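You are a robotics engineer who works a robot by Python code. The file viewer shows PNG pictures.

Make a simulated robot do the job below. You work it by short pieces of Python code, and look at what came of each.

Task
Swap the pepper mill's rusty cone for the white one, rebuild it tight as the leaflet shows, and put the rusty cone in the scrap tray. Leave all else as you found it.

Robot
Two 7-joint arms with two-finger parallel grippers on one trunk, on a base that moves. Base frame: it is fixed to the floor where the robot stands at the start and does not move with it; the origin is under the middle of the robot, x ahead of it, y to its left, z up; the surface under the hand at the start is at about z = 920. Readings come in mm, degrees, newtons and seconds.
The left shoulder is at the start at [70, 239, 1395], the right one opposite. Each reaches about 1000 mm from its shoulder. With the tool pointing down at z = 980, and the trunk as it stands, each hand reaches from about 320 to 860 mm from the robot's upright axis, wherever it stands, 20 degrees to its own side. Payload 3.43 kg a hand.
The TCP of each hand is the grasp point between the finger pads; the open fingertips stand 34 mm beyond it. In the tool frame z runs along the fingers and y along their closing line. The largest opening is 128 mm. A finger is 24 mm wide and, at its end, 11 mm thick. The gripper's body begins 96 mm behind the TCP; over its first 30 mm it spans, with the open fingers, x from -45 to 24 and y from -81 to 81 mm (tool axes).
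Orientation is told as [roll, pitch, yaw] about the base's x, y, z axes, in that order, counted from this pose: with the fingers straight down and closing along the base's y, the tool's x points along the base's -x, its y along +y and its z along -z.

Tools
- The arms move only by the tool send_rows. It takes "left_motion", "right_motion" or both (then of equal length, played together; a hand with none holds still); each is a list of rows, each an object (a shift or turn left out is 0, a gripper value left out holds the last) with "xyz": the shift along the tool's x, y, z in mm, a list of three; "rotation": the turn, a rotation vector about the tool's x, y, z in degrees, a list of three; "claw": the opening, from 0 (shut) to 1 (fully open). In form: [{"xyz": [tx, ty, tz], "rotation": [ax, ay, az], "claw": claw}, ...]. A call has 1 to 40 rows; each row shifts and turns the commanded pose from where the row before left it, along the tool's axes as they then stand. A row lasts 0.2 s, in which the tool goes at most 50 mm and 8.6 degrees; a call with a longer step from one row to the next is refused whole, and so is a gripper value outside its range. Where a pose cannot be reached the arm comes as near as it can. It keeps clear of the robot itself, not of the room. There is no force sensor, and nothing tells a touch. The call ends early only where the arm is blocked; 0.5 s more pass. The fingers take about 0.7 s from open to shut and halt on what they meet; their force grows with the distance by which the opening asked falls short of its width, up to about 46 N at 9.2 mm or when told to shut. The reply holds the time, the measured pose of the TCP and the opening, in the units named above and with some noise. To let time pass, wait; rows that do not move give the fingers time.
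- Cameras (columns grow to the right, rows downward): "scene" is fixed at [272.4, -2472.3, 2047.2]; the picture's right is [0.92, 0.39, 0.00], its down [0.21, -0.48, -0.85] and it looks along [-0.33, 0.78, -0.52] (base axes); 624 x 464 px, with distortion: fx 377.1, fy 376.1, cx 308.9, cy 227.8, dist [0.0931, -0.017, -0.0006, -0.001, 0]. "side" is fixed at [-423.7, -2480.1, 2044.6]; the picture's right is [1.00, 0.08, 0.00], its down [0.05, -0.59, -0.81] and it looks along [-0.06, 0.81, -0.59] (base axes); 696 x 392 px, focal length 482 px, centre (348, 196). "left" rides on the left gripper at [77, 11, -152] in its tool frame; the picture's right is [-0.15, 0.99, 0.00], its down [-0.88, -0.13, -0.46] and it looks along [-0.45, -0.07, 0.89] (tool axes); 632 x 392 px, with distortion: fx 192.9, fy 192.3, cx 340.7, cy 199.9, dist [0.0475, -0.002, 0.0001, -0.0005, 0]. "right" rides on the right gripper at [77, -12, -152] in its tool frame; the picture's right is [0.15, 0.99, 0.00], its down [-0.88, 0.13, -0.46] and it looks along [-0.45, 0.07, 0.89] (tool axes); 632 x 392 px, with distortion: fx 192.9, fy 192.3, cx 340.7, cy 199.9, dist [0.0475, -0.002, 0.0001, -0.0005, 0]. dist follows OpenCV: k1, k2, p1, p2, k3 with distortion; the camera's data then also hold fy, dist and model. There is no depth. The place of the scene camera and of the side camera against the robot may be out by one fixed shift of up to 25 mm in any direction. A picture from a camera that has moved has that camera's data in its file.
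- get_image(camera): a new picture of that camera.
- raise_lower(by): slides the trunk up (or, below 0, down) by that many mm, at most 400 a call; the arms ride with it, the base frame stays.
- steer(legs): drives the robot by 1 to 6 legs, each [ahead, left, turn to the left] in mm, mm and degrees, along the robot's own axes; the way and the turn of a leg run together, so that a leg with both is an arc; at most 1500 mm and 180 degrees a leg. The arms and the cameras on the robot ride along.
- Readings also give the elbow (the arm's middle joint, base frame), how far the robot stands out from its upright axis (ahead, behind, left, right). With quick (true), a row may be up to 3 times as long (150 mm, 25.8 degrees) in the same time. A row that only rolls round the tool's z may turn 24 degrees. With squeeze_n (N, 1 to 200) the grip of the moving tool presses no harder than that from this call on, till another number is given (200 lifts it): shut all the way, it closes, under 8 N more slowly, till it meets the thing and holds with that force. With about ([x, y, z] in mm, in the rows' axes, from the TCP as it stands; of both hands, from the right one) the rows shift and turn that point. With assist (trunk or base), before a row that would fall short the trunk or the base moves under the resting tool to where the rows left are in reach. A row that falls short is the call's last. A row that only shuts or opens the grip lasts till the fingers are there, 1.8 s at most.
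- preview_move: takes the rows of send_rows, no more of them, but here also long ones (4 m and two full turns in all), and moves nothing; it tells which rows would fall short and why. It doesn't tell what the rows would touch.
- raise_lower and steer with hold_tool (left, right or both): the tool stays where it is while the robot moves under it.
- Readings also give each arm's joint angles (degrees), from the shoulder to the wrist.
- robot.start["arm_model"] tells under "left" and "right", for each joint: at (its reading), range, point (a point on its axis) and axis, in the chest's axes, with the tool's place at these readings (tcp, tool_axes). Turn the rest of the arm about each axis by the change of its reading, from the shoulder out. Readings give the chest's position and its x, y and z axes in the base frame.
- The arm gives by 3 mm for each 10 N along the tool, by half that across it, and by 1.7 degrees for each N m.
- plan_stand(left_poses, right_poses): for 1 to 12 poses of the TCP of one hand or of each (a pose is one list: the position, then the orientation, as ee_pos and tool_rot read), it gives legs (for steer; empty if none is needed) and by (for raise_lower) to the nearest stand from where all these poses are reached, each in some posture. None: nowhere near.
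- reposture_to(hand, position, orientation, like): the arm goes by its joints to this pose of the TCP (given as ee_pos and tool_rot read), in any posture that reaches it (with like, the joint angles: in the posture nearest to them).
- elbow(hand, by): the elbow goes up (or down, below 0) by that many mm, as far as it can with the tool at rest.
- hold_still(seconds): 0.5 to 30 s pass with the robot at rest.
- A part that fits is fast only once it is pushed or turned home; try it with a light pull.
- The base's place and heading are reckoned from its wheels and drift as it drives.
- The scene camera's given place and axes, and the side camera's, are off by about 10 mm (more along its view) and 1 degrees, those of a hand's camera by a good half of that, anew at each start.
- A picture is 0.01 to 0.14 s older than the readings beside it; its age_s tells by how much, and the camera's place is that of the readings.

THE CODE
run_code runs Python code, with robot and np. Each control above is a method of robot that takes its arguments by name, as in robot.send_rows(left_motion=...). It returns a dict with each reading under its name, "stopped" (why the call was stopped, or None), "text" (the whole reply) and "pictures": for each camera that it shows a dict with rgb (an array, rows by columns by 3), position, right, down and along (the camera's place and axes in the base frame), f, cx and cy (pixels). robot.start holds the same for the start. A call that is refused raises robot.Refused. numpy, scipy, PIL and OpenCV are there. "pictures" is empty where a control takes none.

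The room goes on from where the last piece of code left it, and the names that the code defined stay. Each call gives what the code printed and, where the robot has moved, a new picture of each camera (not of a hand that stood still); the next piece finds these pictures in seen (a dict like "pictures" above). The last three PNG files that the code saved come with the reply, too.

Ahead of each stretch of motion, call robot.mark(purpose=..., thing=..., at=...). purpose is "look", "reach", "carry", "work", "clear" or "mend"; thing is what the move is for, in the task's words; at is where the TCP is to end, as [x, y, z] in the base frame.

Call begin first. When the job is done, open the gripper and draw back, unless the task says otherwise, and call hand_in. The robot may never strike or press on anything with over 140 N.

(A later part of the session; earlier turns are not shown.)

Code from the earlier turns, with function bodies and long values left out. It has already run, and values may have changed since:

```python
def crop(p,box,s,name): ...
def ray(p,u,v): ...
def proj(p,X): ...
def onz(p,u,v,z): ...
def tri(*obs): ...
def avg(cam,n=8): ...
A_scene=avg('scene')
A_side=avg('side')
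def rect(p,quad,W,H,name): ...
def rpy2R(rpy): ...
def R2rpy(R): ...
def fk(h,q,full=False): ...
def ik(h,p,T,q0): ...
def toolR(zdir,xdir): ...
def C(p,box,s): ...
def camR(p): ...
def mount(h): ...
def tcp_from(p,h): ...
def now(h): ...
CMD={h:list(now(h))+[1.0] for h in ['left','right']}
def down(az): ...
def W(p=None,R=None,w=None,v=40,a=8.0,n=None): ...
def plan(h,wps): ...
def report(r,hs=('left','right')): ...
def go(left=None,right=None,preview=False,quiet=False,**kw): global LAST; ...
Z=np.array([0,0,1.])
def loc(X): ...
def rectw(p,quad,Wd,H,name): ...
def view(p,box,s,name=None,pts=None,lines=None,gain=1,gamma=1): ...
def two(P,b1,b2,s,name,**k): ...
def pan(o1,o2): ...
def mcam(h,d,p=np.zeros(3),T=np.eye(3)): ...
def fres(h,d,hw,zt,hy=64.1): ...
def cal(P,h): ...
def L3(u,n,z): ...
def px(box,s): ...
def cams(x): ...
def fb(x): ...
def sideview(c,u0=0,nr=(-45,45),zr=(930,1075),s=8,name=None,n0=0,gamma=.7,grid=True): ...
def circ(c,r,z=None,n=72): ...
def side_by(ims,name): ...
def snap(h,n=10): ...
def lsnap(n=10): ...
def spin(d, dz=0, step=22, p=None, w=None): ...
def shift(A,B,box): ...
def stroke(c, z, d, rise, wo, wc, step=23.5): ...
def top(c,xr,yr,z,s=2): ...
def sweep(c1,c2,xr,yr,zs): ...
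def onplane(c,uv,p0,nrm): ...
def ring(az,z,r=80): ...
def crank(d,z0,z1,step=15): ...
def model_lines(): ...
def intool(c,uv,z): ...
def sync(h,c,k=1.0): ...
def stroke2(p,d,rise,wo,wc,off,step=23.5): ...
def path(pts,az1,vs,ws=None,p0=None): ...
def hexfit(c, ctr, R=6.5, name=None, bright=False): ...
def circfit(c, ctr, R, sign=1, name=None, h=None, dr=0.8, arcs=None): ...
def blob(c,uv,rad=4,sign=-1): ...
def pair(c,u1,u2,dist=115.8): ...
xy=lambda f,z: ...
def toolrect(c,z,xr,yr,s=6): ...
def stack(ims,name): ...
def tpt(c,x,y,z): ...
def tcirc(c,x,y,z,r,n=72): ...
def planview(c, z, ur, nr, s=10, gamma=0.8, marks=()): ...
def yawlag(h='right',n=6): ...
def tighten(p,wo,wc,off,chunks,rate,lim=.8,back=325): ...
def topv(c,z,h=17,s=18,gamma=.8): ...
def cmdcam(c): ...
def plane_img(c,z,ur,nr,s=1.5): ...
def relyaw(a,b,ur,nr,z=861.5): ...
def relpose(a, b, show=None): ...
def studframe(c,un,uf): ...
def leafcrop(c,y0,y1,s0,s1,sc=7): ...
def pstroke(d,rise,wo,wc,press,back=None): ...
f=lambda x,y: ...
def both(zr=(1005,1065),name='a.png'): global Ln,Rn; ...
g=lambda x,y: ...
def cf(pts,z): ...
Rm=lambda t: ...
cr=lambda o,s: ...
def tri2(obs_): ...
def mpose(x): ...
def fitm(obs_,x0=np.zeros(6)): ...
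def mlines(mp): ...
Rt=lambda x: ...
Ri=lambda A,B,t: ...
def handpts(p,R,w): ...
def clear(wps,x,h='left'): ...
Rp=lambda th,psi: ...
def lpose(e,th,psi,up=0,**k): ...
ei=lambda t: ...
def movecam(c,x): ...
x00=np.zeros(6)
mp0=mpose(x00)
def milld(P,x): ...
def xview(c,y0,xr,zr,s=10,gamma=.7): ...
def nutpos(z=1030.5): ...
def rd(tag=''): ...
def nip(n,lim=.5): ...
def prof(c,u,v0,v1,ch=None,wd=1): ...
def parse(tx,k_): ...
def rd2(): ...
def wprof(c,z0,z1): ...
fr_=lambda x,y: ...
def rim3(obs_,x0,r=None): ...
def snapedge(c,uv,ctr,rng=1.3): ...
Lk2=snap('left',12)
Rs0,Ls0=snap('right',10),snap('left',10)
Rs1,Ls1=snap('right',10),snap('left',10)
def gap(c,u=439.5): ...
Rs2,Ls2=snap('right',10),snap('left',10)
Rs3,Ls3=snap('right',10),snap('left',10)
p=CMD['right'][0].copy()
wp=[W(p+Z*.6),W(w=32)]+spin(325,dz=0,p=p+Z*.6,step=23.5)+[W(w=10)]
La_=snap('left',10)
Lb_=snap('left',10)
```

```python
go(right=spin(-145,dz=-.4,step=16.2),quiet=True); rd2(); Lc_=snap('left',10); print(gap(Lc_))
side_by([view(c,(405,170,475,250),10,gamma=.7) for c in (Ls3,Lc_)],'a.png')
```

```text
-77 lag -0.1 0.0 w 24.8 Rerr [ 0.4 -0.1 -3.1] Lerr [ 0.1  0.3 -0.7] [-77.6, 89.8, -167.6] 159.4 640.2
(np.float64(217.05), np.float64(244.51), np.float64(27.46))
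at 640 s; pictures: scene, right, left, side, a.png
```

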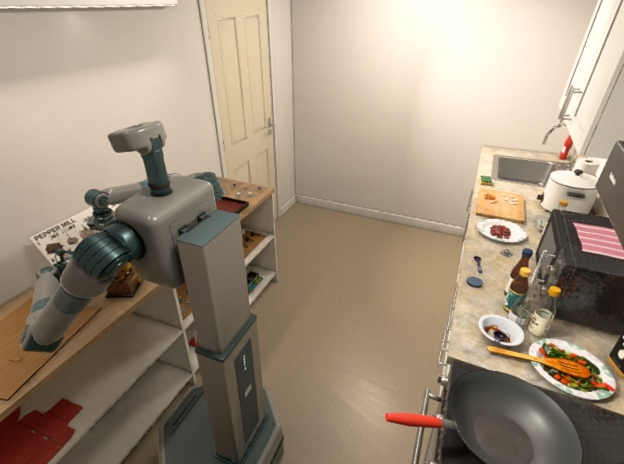

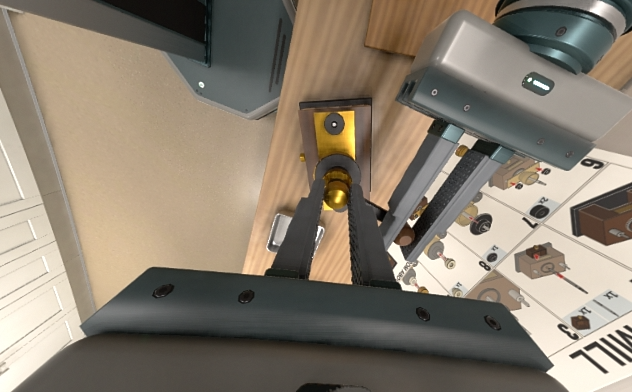

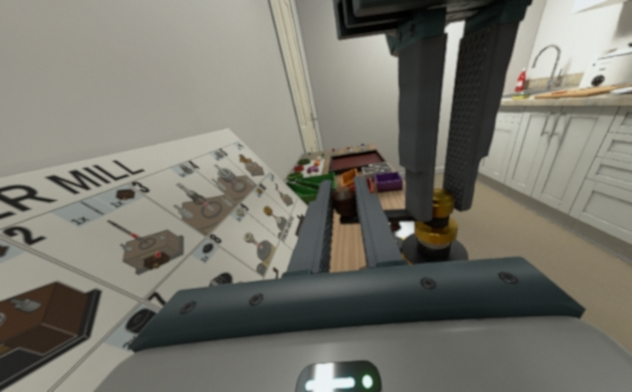

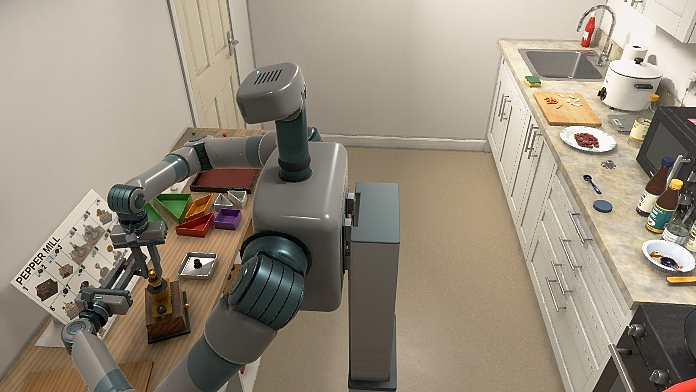

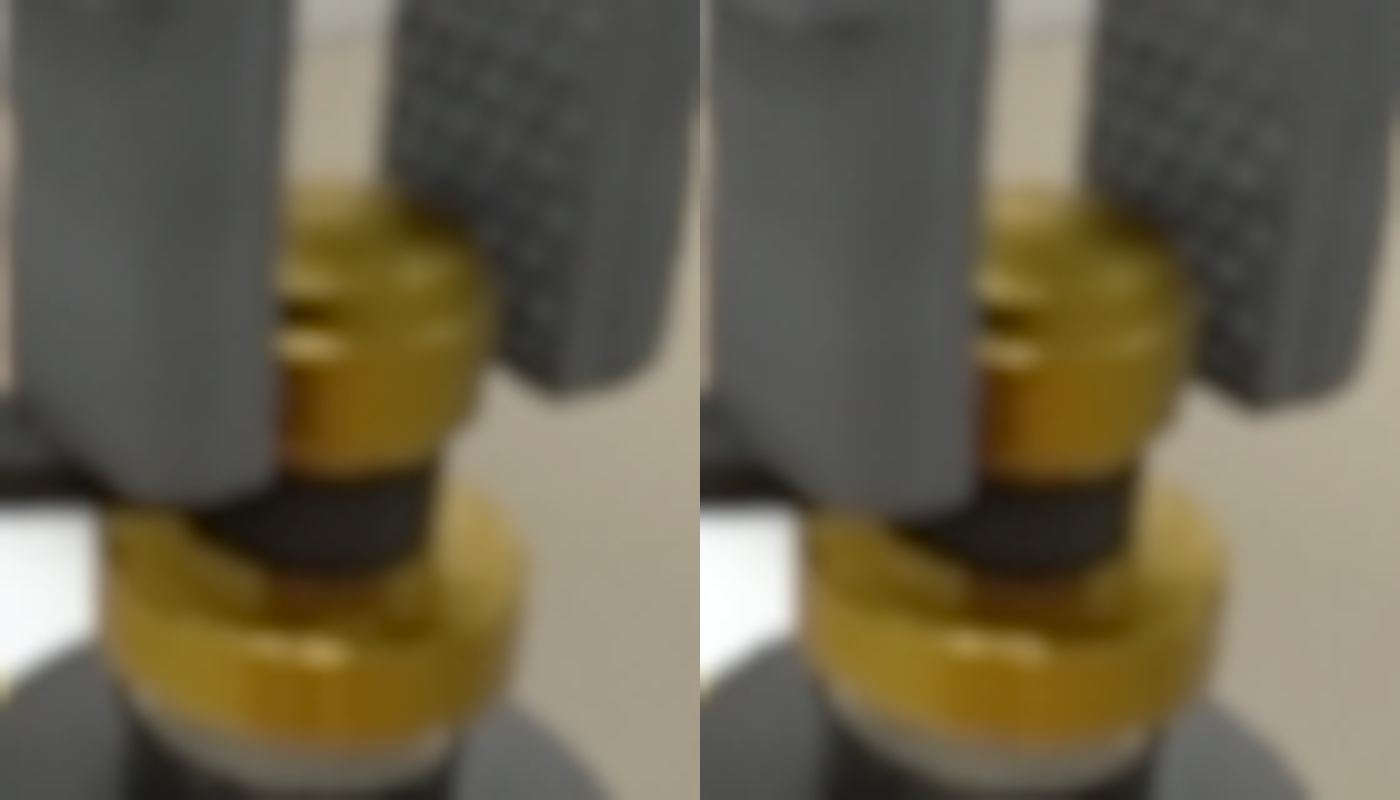

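```python
p=CMD['right'][0].copy()+Z*.3
go(right=[W(w=32)]+spin(325,p=p,step=23.5)+[W(w=10)],quiet=True); rd2(); La_=snap('left',12); print(gap(La_))
go(right=spin(-180,dz=-.2,p=p,step=18),quiet=True); rd2(); Lb_=snap('left',12); print(gap(Lb_))
side_by([view(c,(405,170,475,250),10,gamma=.7) for c in (La_,Lb_)],'a.png')
```

```text
248 lag -0.36 -0.3 w 24.7 Rerr [-0.8 -0.4 -2.3] Lerr [-0.4  0.3 -0.4] [-102.4, 89.8, 167.7] -162.1 644.3
(np.float64(217.95), np.float64(245.48), np.float64(27.53))
68 lag -0.09 -0.1 w 24.7 Rerr [-0.1 -1.5 -4. ] Lerr [-0.2  0.7 -0.3] [-80.9, 89.7, -170.8] 16.7 647.0
(np.float64(218.38), np.float64(245.44), np.float64(27.06))
at 647 s; pictures: scene, right, left, side, a.png
```

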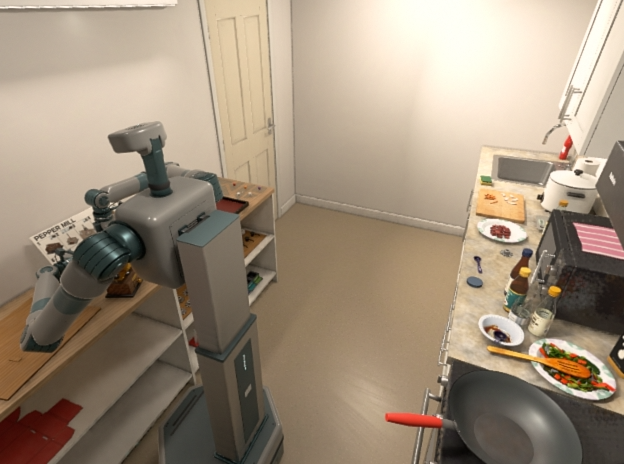

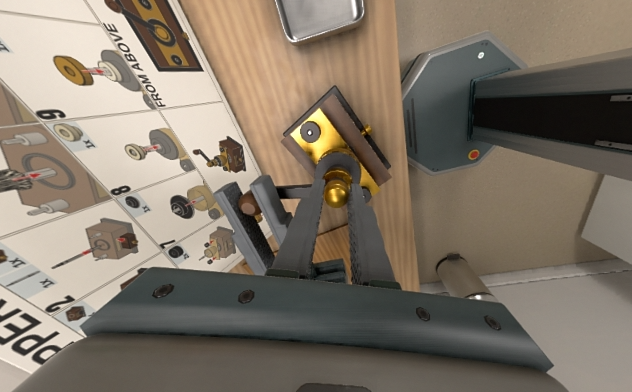

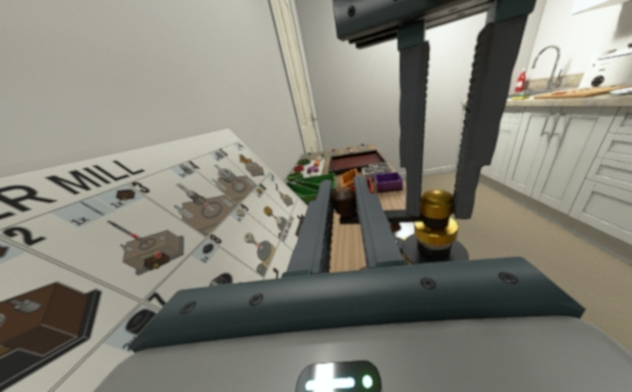

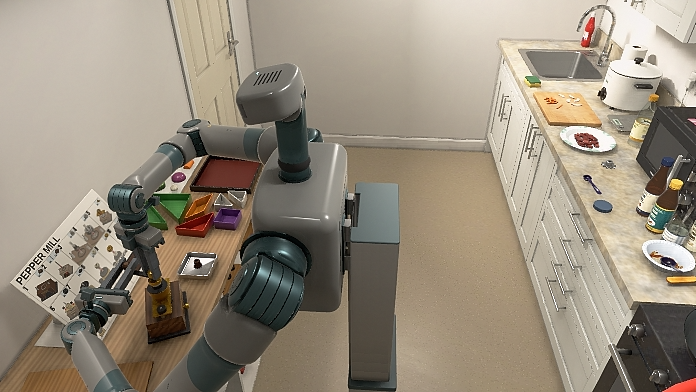

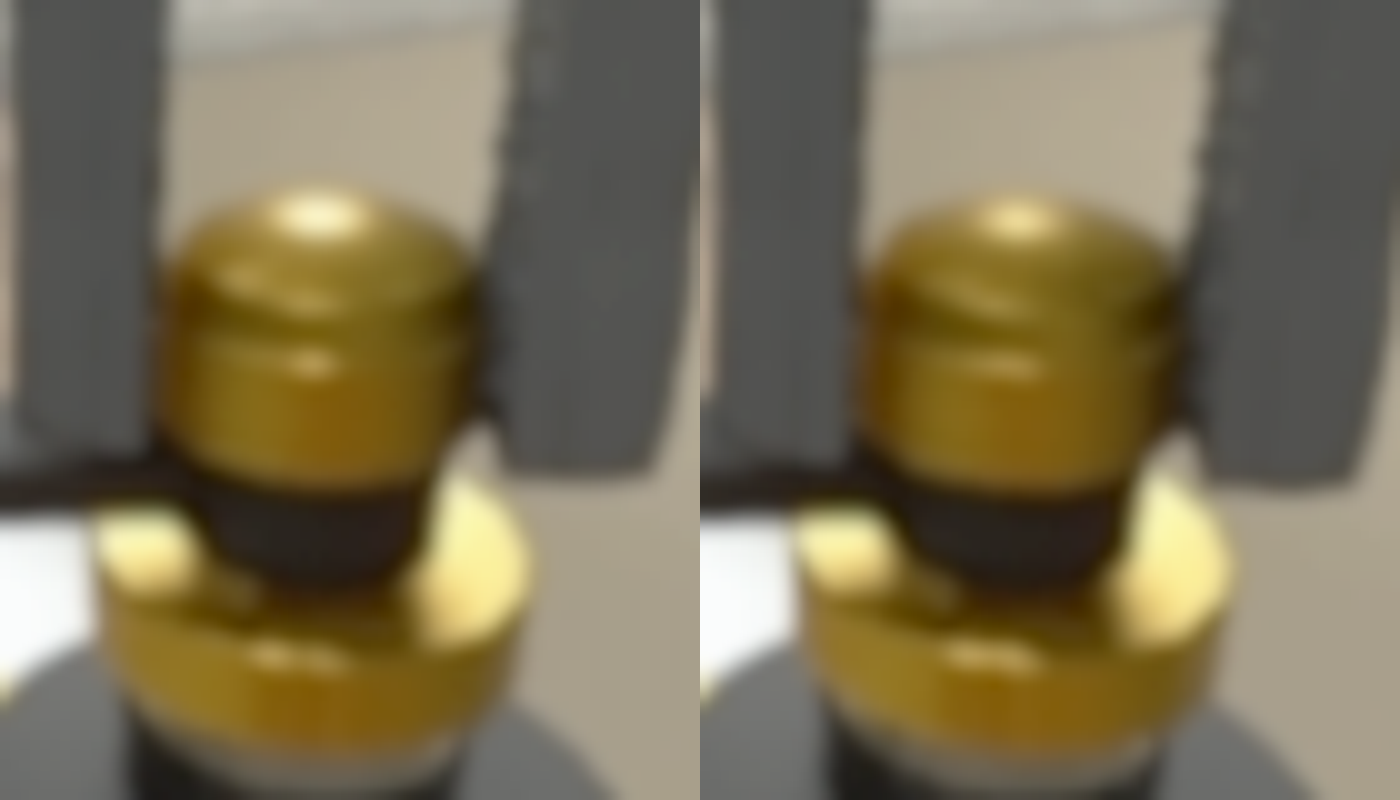

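```python
axw=np.array([-1046.,-1555.5,0]); dv=np.array(Lb_['position'])-axw; dv[2]=0; dv/=np.linalg.norm(dv)
for d in (23.3,23.8,24.3):
    a=np.ravel(proj(Lb_,axw+dv*12.3+Z*(1020+d))); b=np.ravel(proj(Lb_,axw+dv*17.4+Z*1020)); print(d,a,b,b[1]-a[1])
go(right=spin(-145,dz=-.3,step=16.2),quiet=True); rd2(); Lc2_=snap('left',12); print(gap(Lc_),gap(Lc2_))
side_by([view(c,(405,170,475,250),10,gamma=.7) for c in (Lc_,Lc2_)],'a.png')
```

```text
23.3 [437.28 220.53] [435.   246.18] 25.65263232481439
23.8 [437.33 220.03] [435.   246.18] 26.15302184550393
24.3 [437.37 219.52] [435.   246.18] 26.654774885146196
-77 lag 0.09 0.2 w 25.0 Rerr [ 0.6 -1.4 -2.6] Lerr [ 1.2 -0.1  0.2] [176.7, 89.9, 86.5] 159.0 649.4
(np.float64(217.05), np.float64(244.51), np.float64(27.46)) (np.float64(220.76), np.float64(247.38), np.float64(26.62))
at 649 s; pictures: scene, right, left, side, a.png
```

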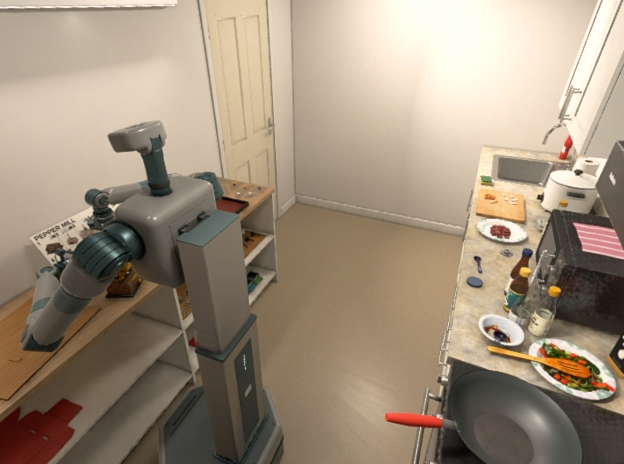

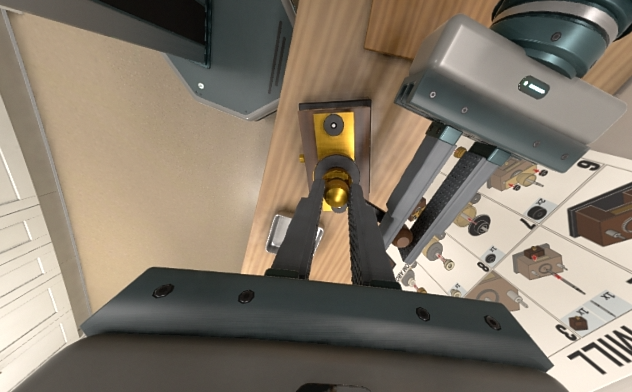

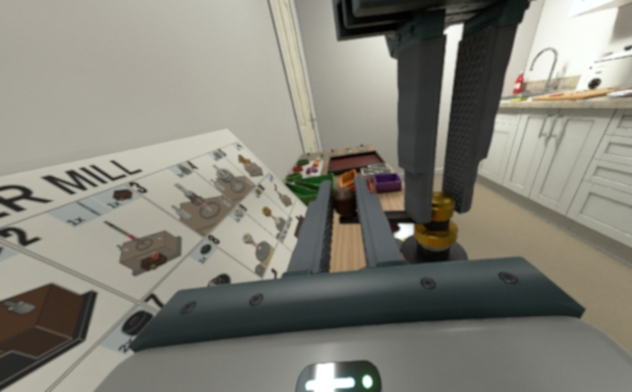

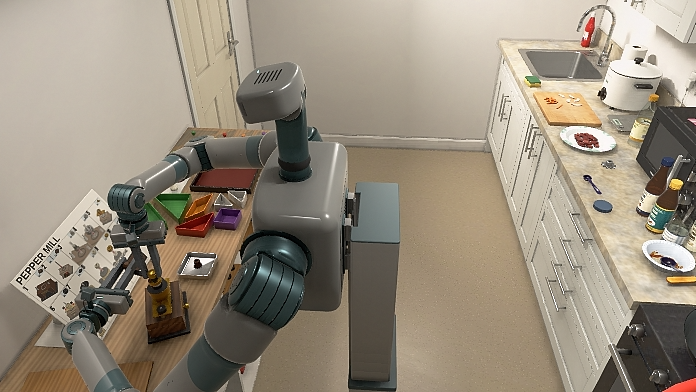

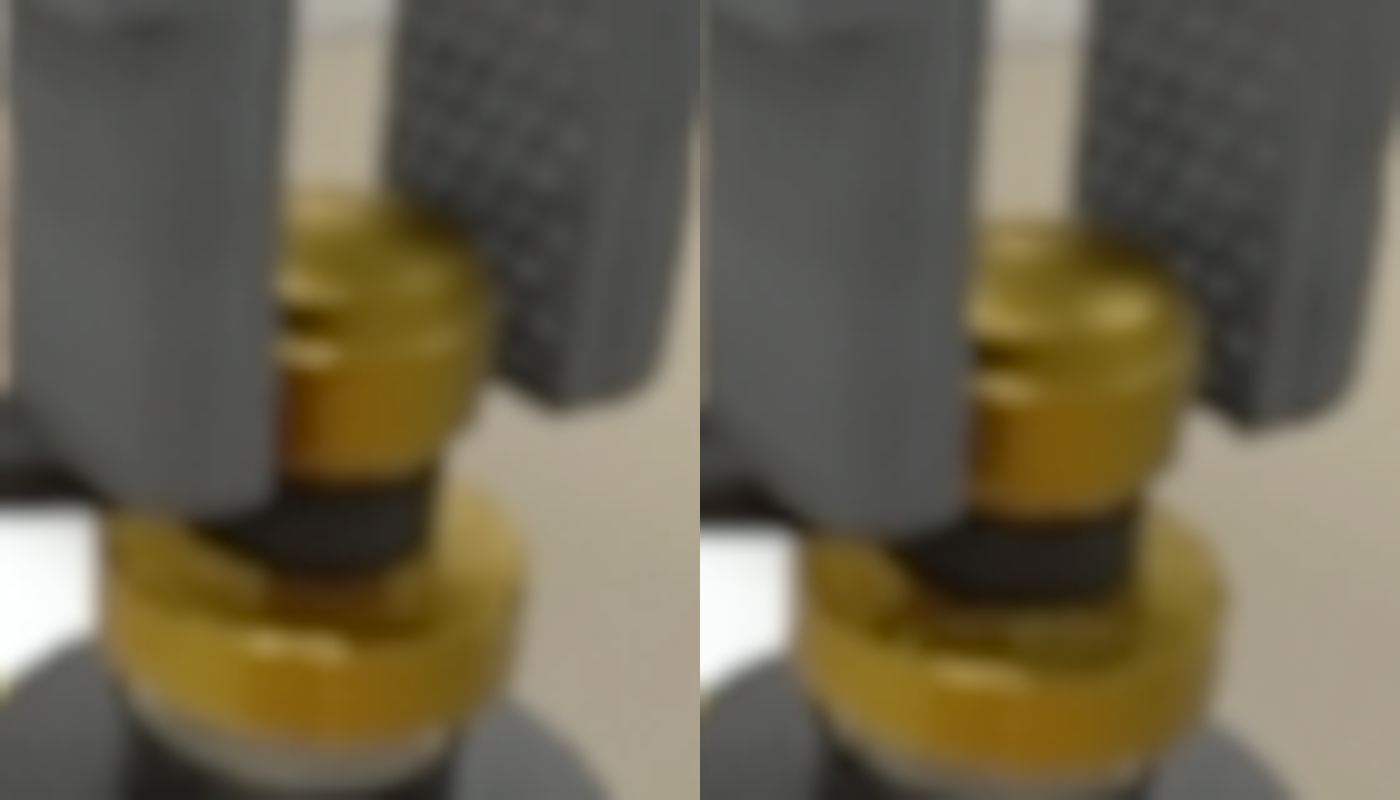

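```python
p=CMD['right'][0].copy()+Z*.3
go(right=[W(w=32)]+spin(325,p=p,step=23.5)+[W(w=10)],quiet=True); rd2(); La_=snap('left',12); print(gap(La_))
for d in (60,60,60):
    go(right=spin(-d,dz=-.1,step=15),quiet=True); rd2()
    if yawlag()>.6: break
Lb_=snap('left',12); print(gap(Lb_))
side_by([view(c,(405,170,475,255),10,gamma=.7) for c in (La_,Lb_)],'a.png')
```

```text
248 lag -0.19 -0.2 w 24.7 Rerr [ 0.1 -0.3 -3.6] Lerr [-0.2  0.2 -2.1] [98.1, 89.8, 8.0] -161.8 653.5
(np.float64(220.61), np.float64(247.18), np.float64(26.57))
188 lag -0.07 -0.1 w 24.3 Rerr [ 0.8 -1.6 -2.5] Lerr [0.5 1.1 0.4] [44.8, 89.9, -45.1] -102.2 655.0
128 lag 0.56 0.6 w 23.3 Rerr [-0.5 -1.2 -3.6] Lerr [ 0.7  1.6 -2.1] [-110.8, 89.8, 159.0] -43.5 656.4
68 lag 0.39 0.5 w 24.7 Rerr [ 0.2 -0.8 -2.2] Lerr [ 0.5  1.8 -2.1] [171.0, 90.0, 80.6] 16.0 657.8
(np.float64(221.54), np.float64(248.57), np.float64(27.03))
at 658 s; pictures: scene, right, left, side, a.png
```

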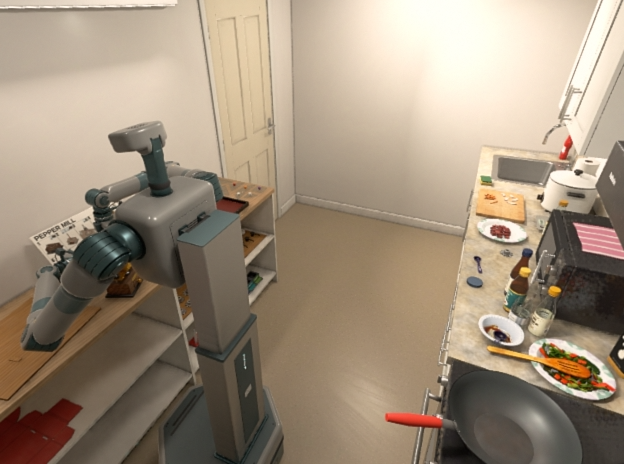

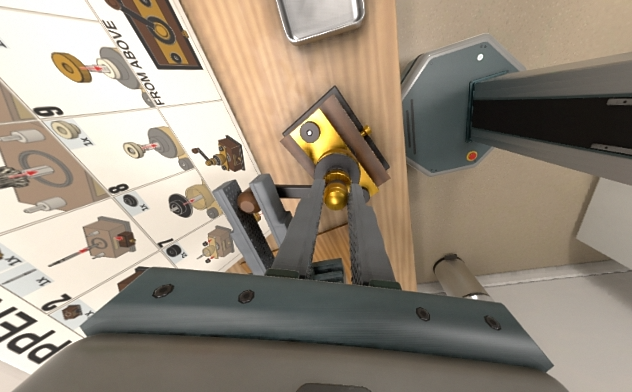

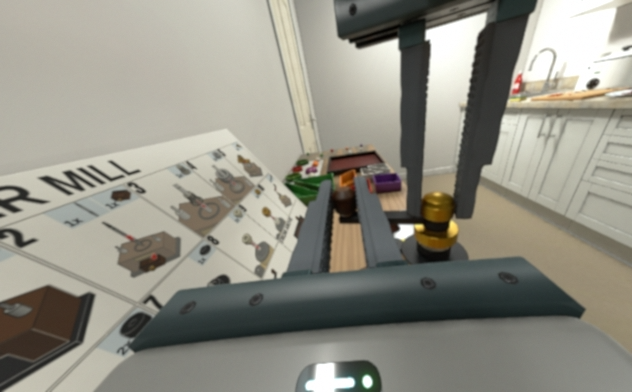

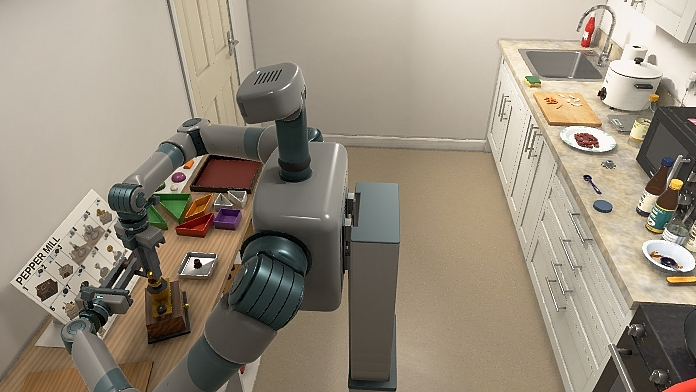

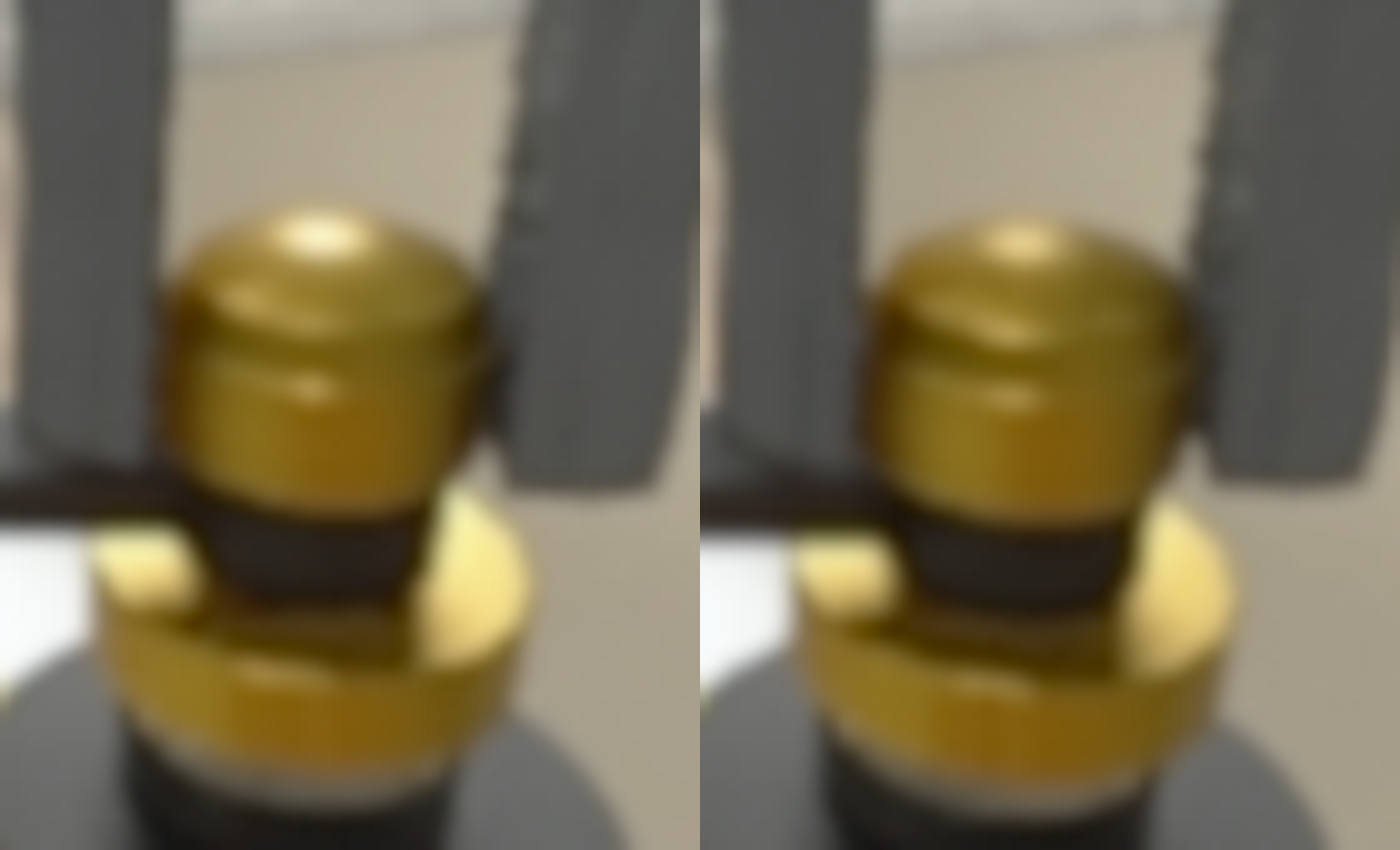

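```python
def edges(c,u):
    vs,P=prof(c,u,210,258,'y',2); G=np.gradient(P); out=[]
    for lo,hi in ((213,226),(241,254)):
        m=(vs>=lo)&(vs<=hi); g_=np.clip(-G[m],0,None); g_=np.where(g_>.35*g_.max(),g_,0); out.append((vs[m]*g_).sum()/g_.sum())
    return out
for nm,c in (('Ls3',Ls3),('Lc_',Lc_),('Lc2_',Lc2_),('La_',La_),('Lb_',Lb_)):
    E=np.array([edges(c,u) for u in (436.5,438.5,440.5)]); print(nm,np.round(E.mean(0),2),np.round(E[:,1]-E[:,0],2))
Lb2_=snap('left',20); E=np.array([edges(Lb2_,u) for u in (436.5,438.5,440.5)]); print(np.round(E.mean(0),2),np.round(E[:,1]-E[:,0],2))
```

```text
Ls3 [216.44 244.34] [27.57 27.9  28.22]
Lc_ [217.04 244.05] [26.95 27.03 27.04]
Lc2_ [220.89 247.03] [26.13 26.15 26.15]
La_ [220.81 246.96] [26.16 26.17 26.12]
Lb_ [221.61 248.4 ] [26.84 26.86 26.66]
[221.68 248.38] [26.83 26.62 26.66]
at 658 s; pictures: none, as the robot has not moved
```

```python
pl=CMD['left'][0].copy(); pr=CMD['right'][0].copy()
wl=[W(w=48),W(pl+[0,-60,0],v=25),W(pl+[-6,-125,12],w=70,v=35)]
print(clear(wl,x00))
robot.mark(purpose="clear",thing="pepper mill",at=list(pr+[15,40,110]))
wr=[W(w=38),W(pr+Z*45,v=24),W(pr+[15,40,110],w=60,v=40)]
go(left=wl,right=wr)
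Lf,Rf_=snap('left',12),snap('right',12); Sf=avg('side',10); Cf=avg('scene',6)
view(Lf,(350,130,480,280),7,'a.png',gamma=.7)
view(Rf_,(250,100,420,270),7,'b.png',gamma=.8,lines=mlines(mp0))
view(Sf,(90,220,250,370),7,'c.png',gamma=.8)
```

```text
[np.float64(21.1), np.float64(21.1), np.float64(38.4)]
t 659.9 stopped None {"left joints allow a turn about the tool's z of": [270.0, -100.0], "right joints allow a turn about the tool's z of": [150.0, -180.0]} 
left cam-tcp [-1132.98 -1679.41  1077.82] read [-1132.3, -1678.7, 1077.9] err [-0.88  0.69  1.12] rot [-0.05 -0.23  0.22] w 69.9 q [33.7, 26.4, -42.8, 83.4, 128.0, -57.5, 94.6]
right cam-tcp [-1030.93 -1515.29  1189.92] read [-1031.3, -1516.1, 1192.1] err [ 0.67 -0.39 -3.58] rot [-0.05 -0.16 -0.14] w 60.1 q [85.7, 38.8, -78.5, 122.8, 92.0, -99.1, 17.2]
at 660 s; pictures: scene, right, left, side, a.png, b.png, c.png
```

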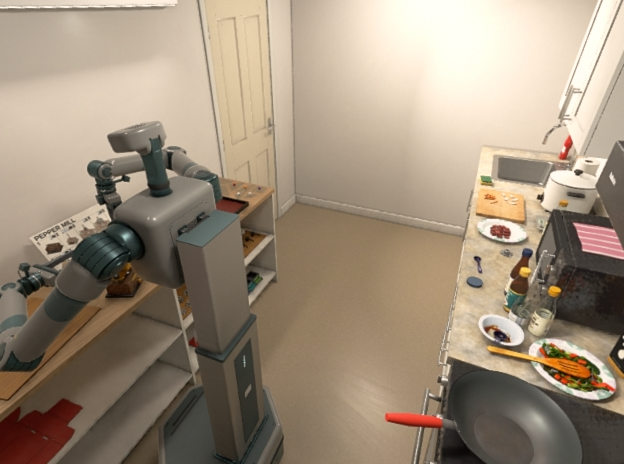

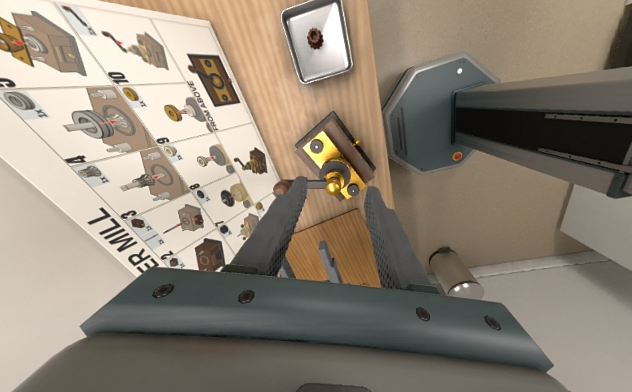

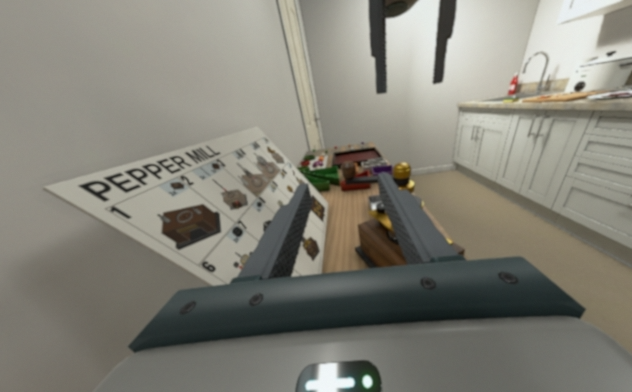

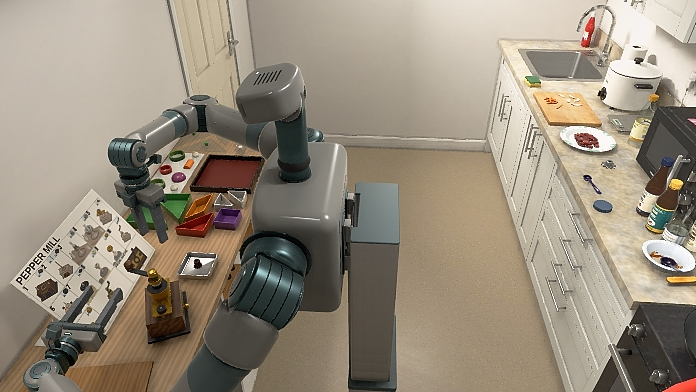

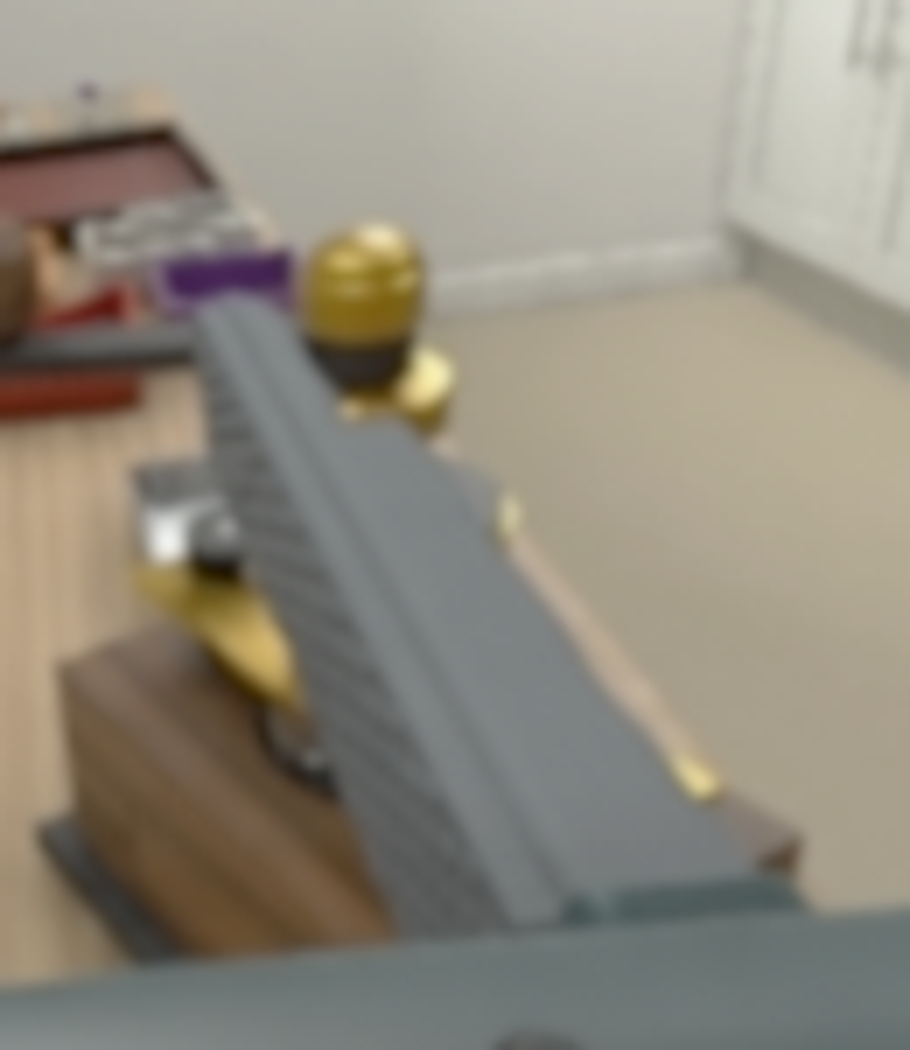

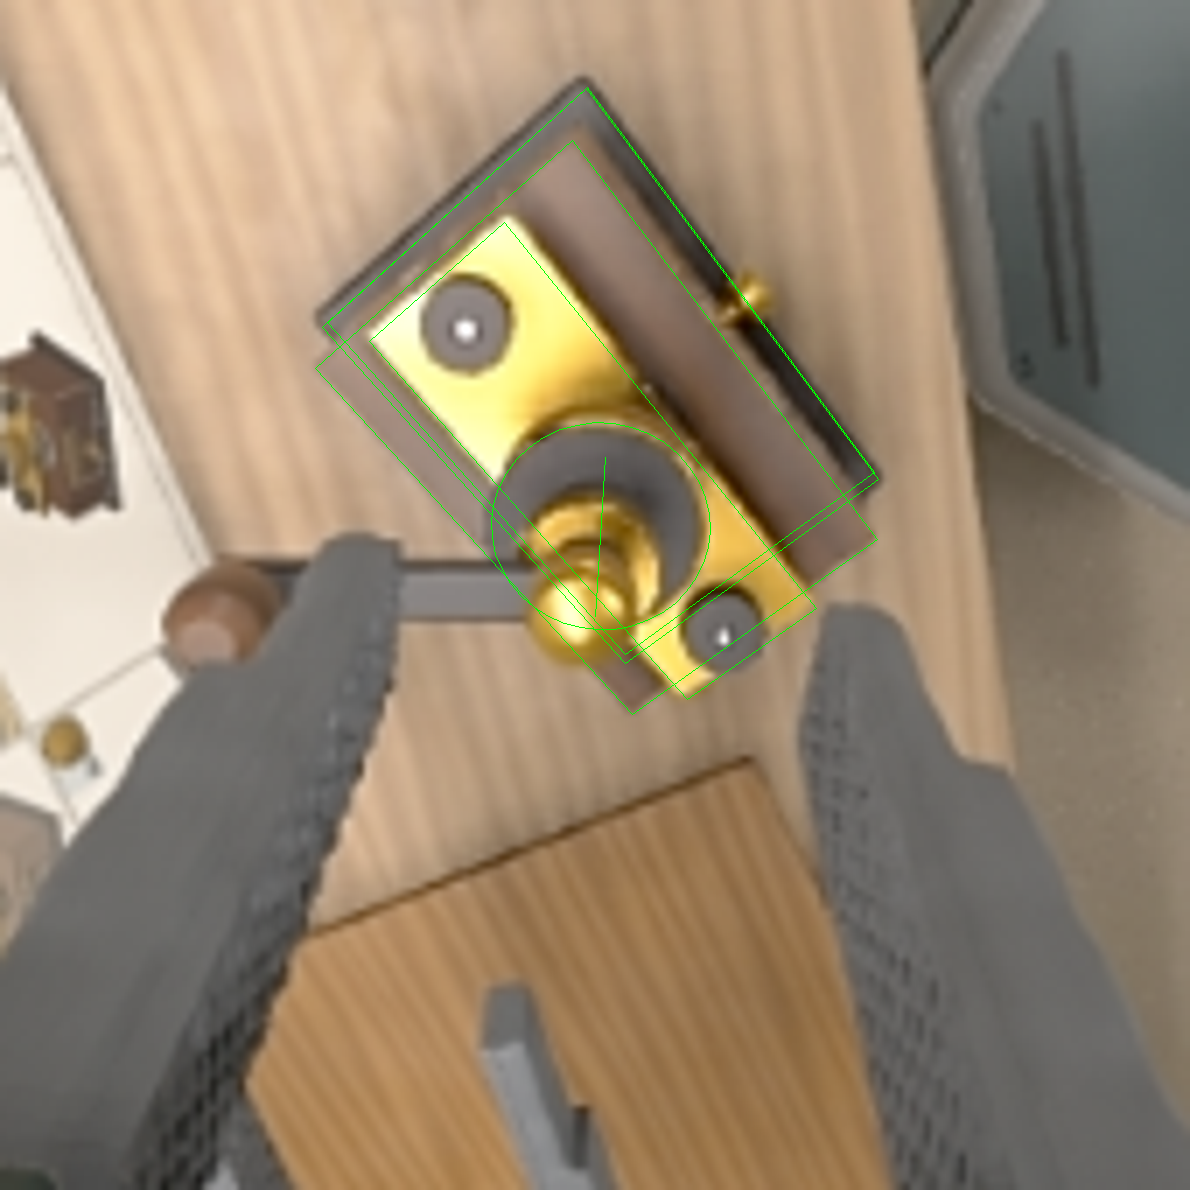

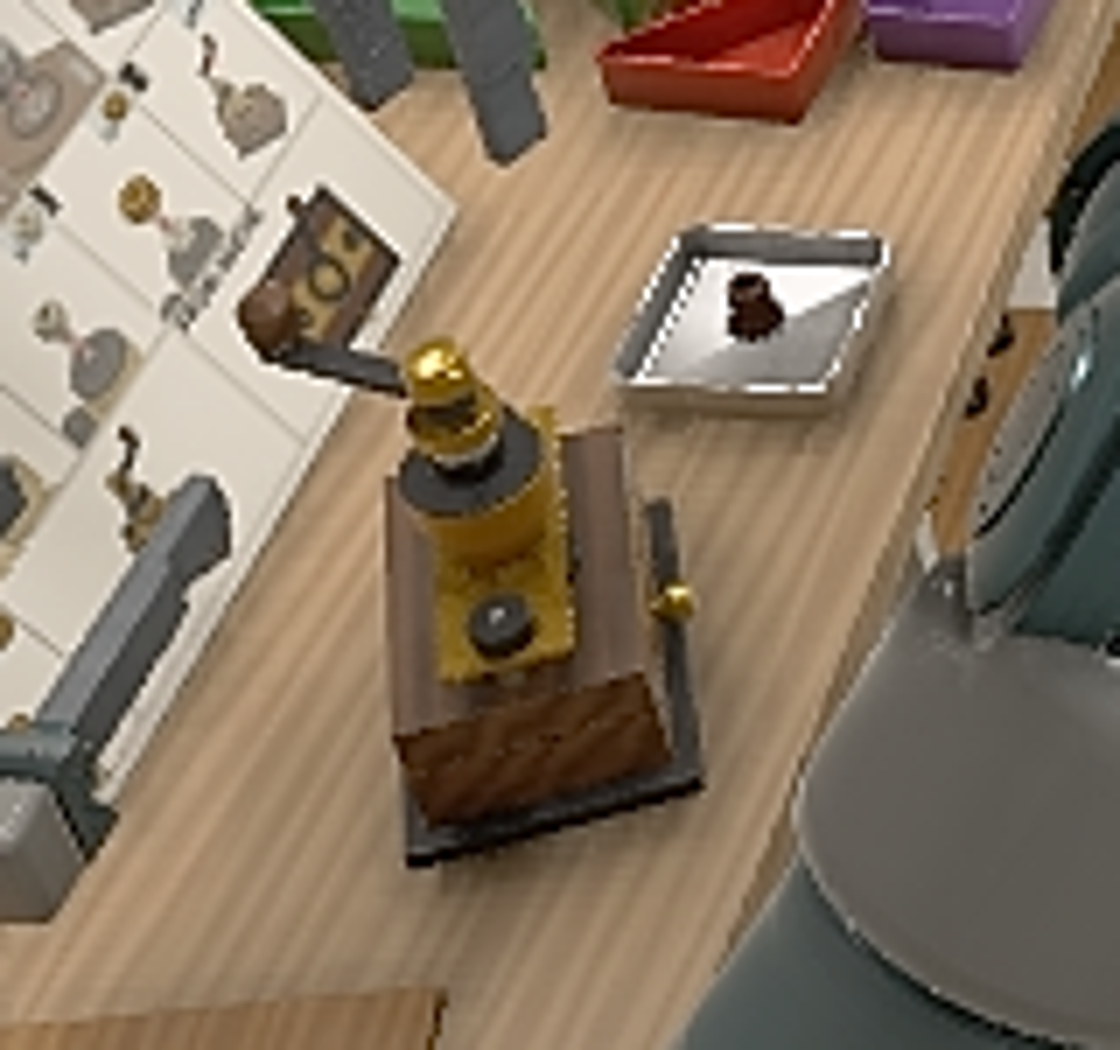

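```python
side_by([view(A_side,(0,120,290,392),3,gamma=.8),view(Sf,(0,120,290,392),3,gamma=.8)],'a.png')
side_by([view(A_side,(120,245,225,355),8,gamma=.8),view(Sf,(120,245,225,355),8,gamma=.8)],'b.png')
side_by([view(A_scene,(0,150,300,400),3,gamma=.8),view(Cf,(0,150,300,400),3,gamma=.8)],'c.png')
ct,e=tri2([(Lf,cr((350,130),7)(365,283)),(Rf_,cr((250,100),7)(578,613))]); print(ct,loc(ct),e)
```

```text
[-1048.81 -1552.62  1055.16] [   3.41   -2.11 1055.16] 0.12986892516494208
at 660 s; pictures: a.png, b.png, c.png
```

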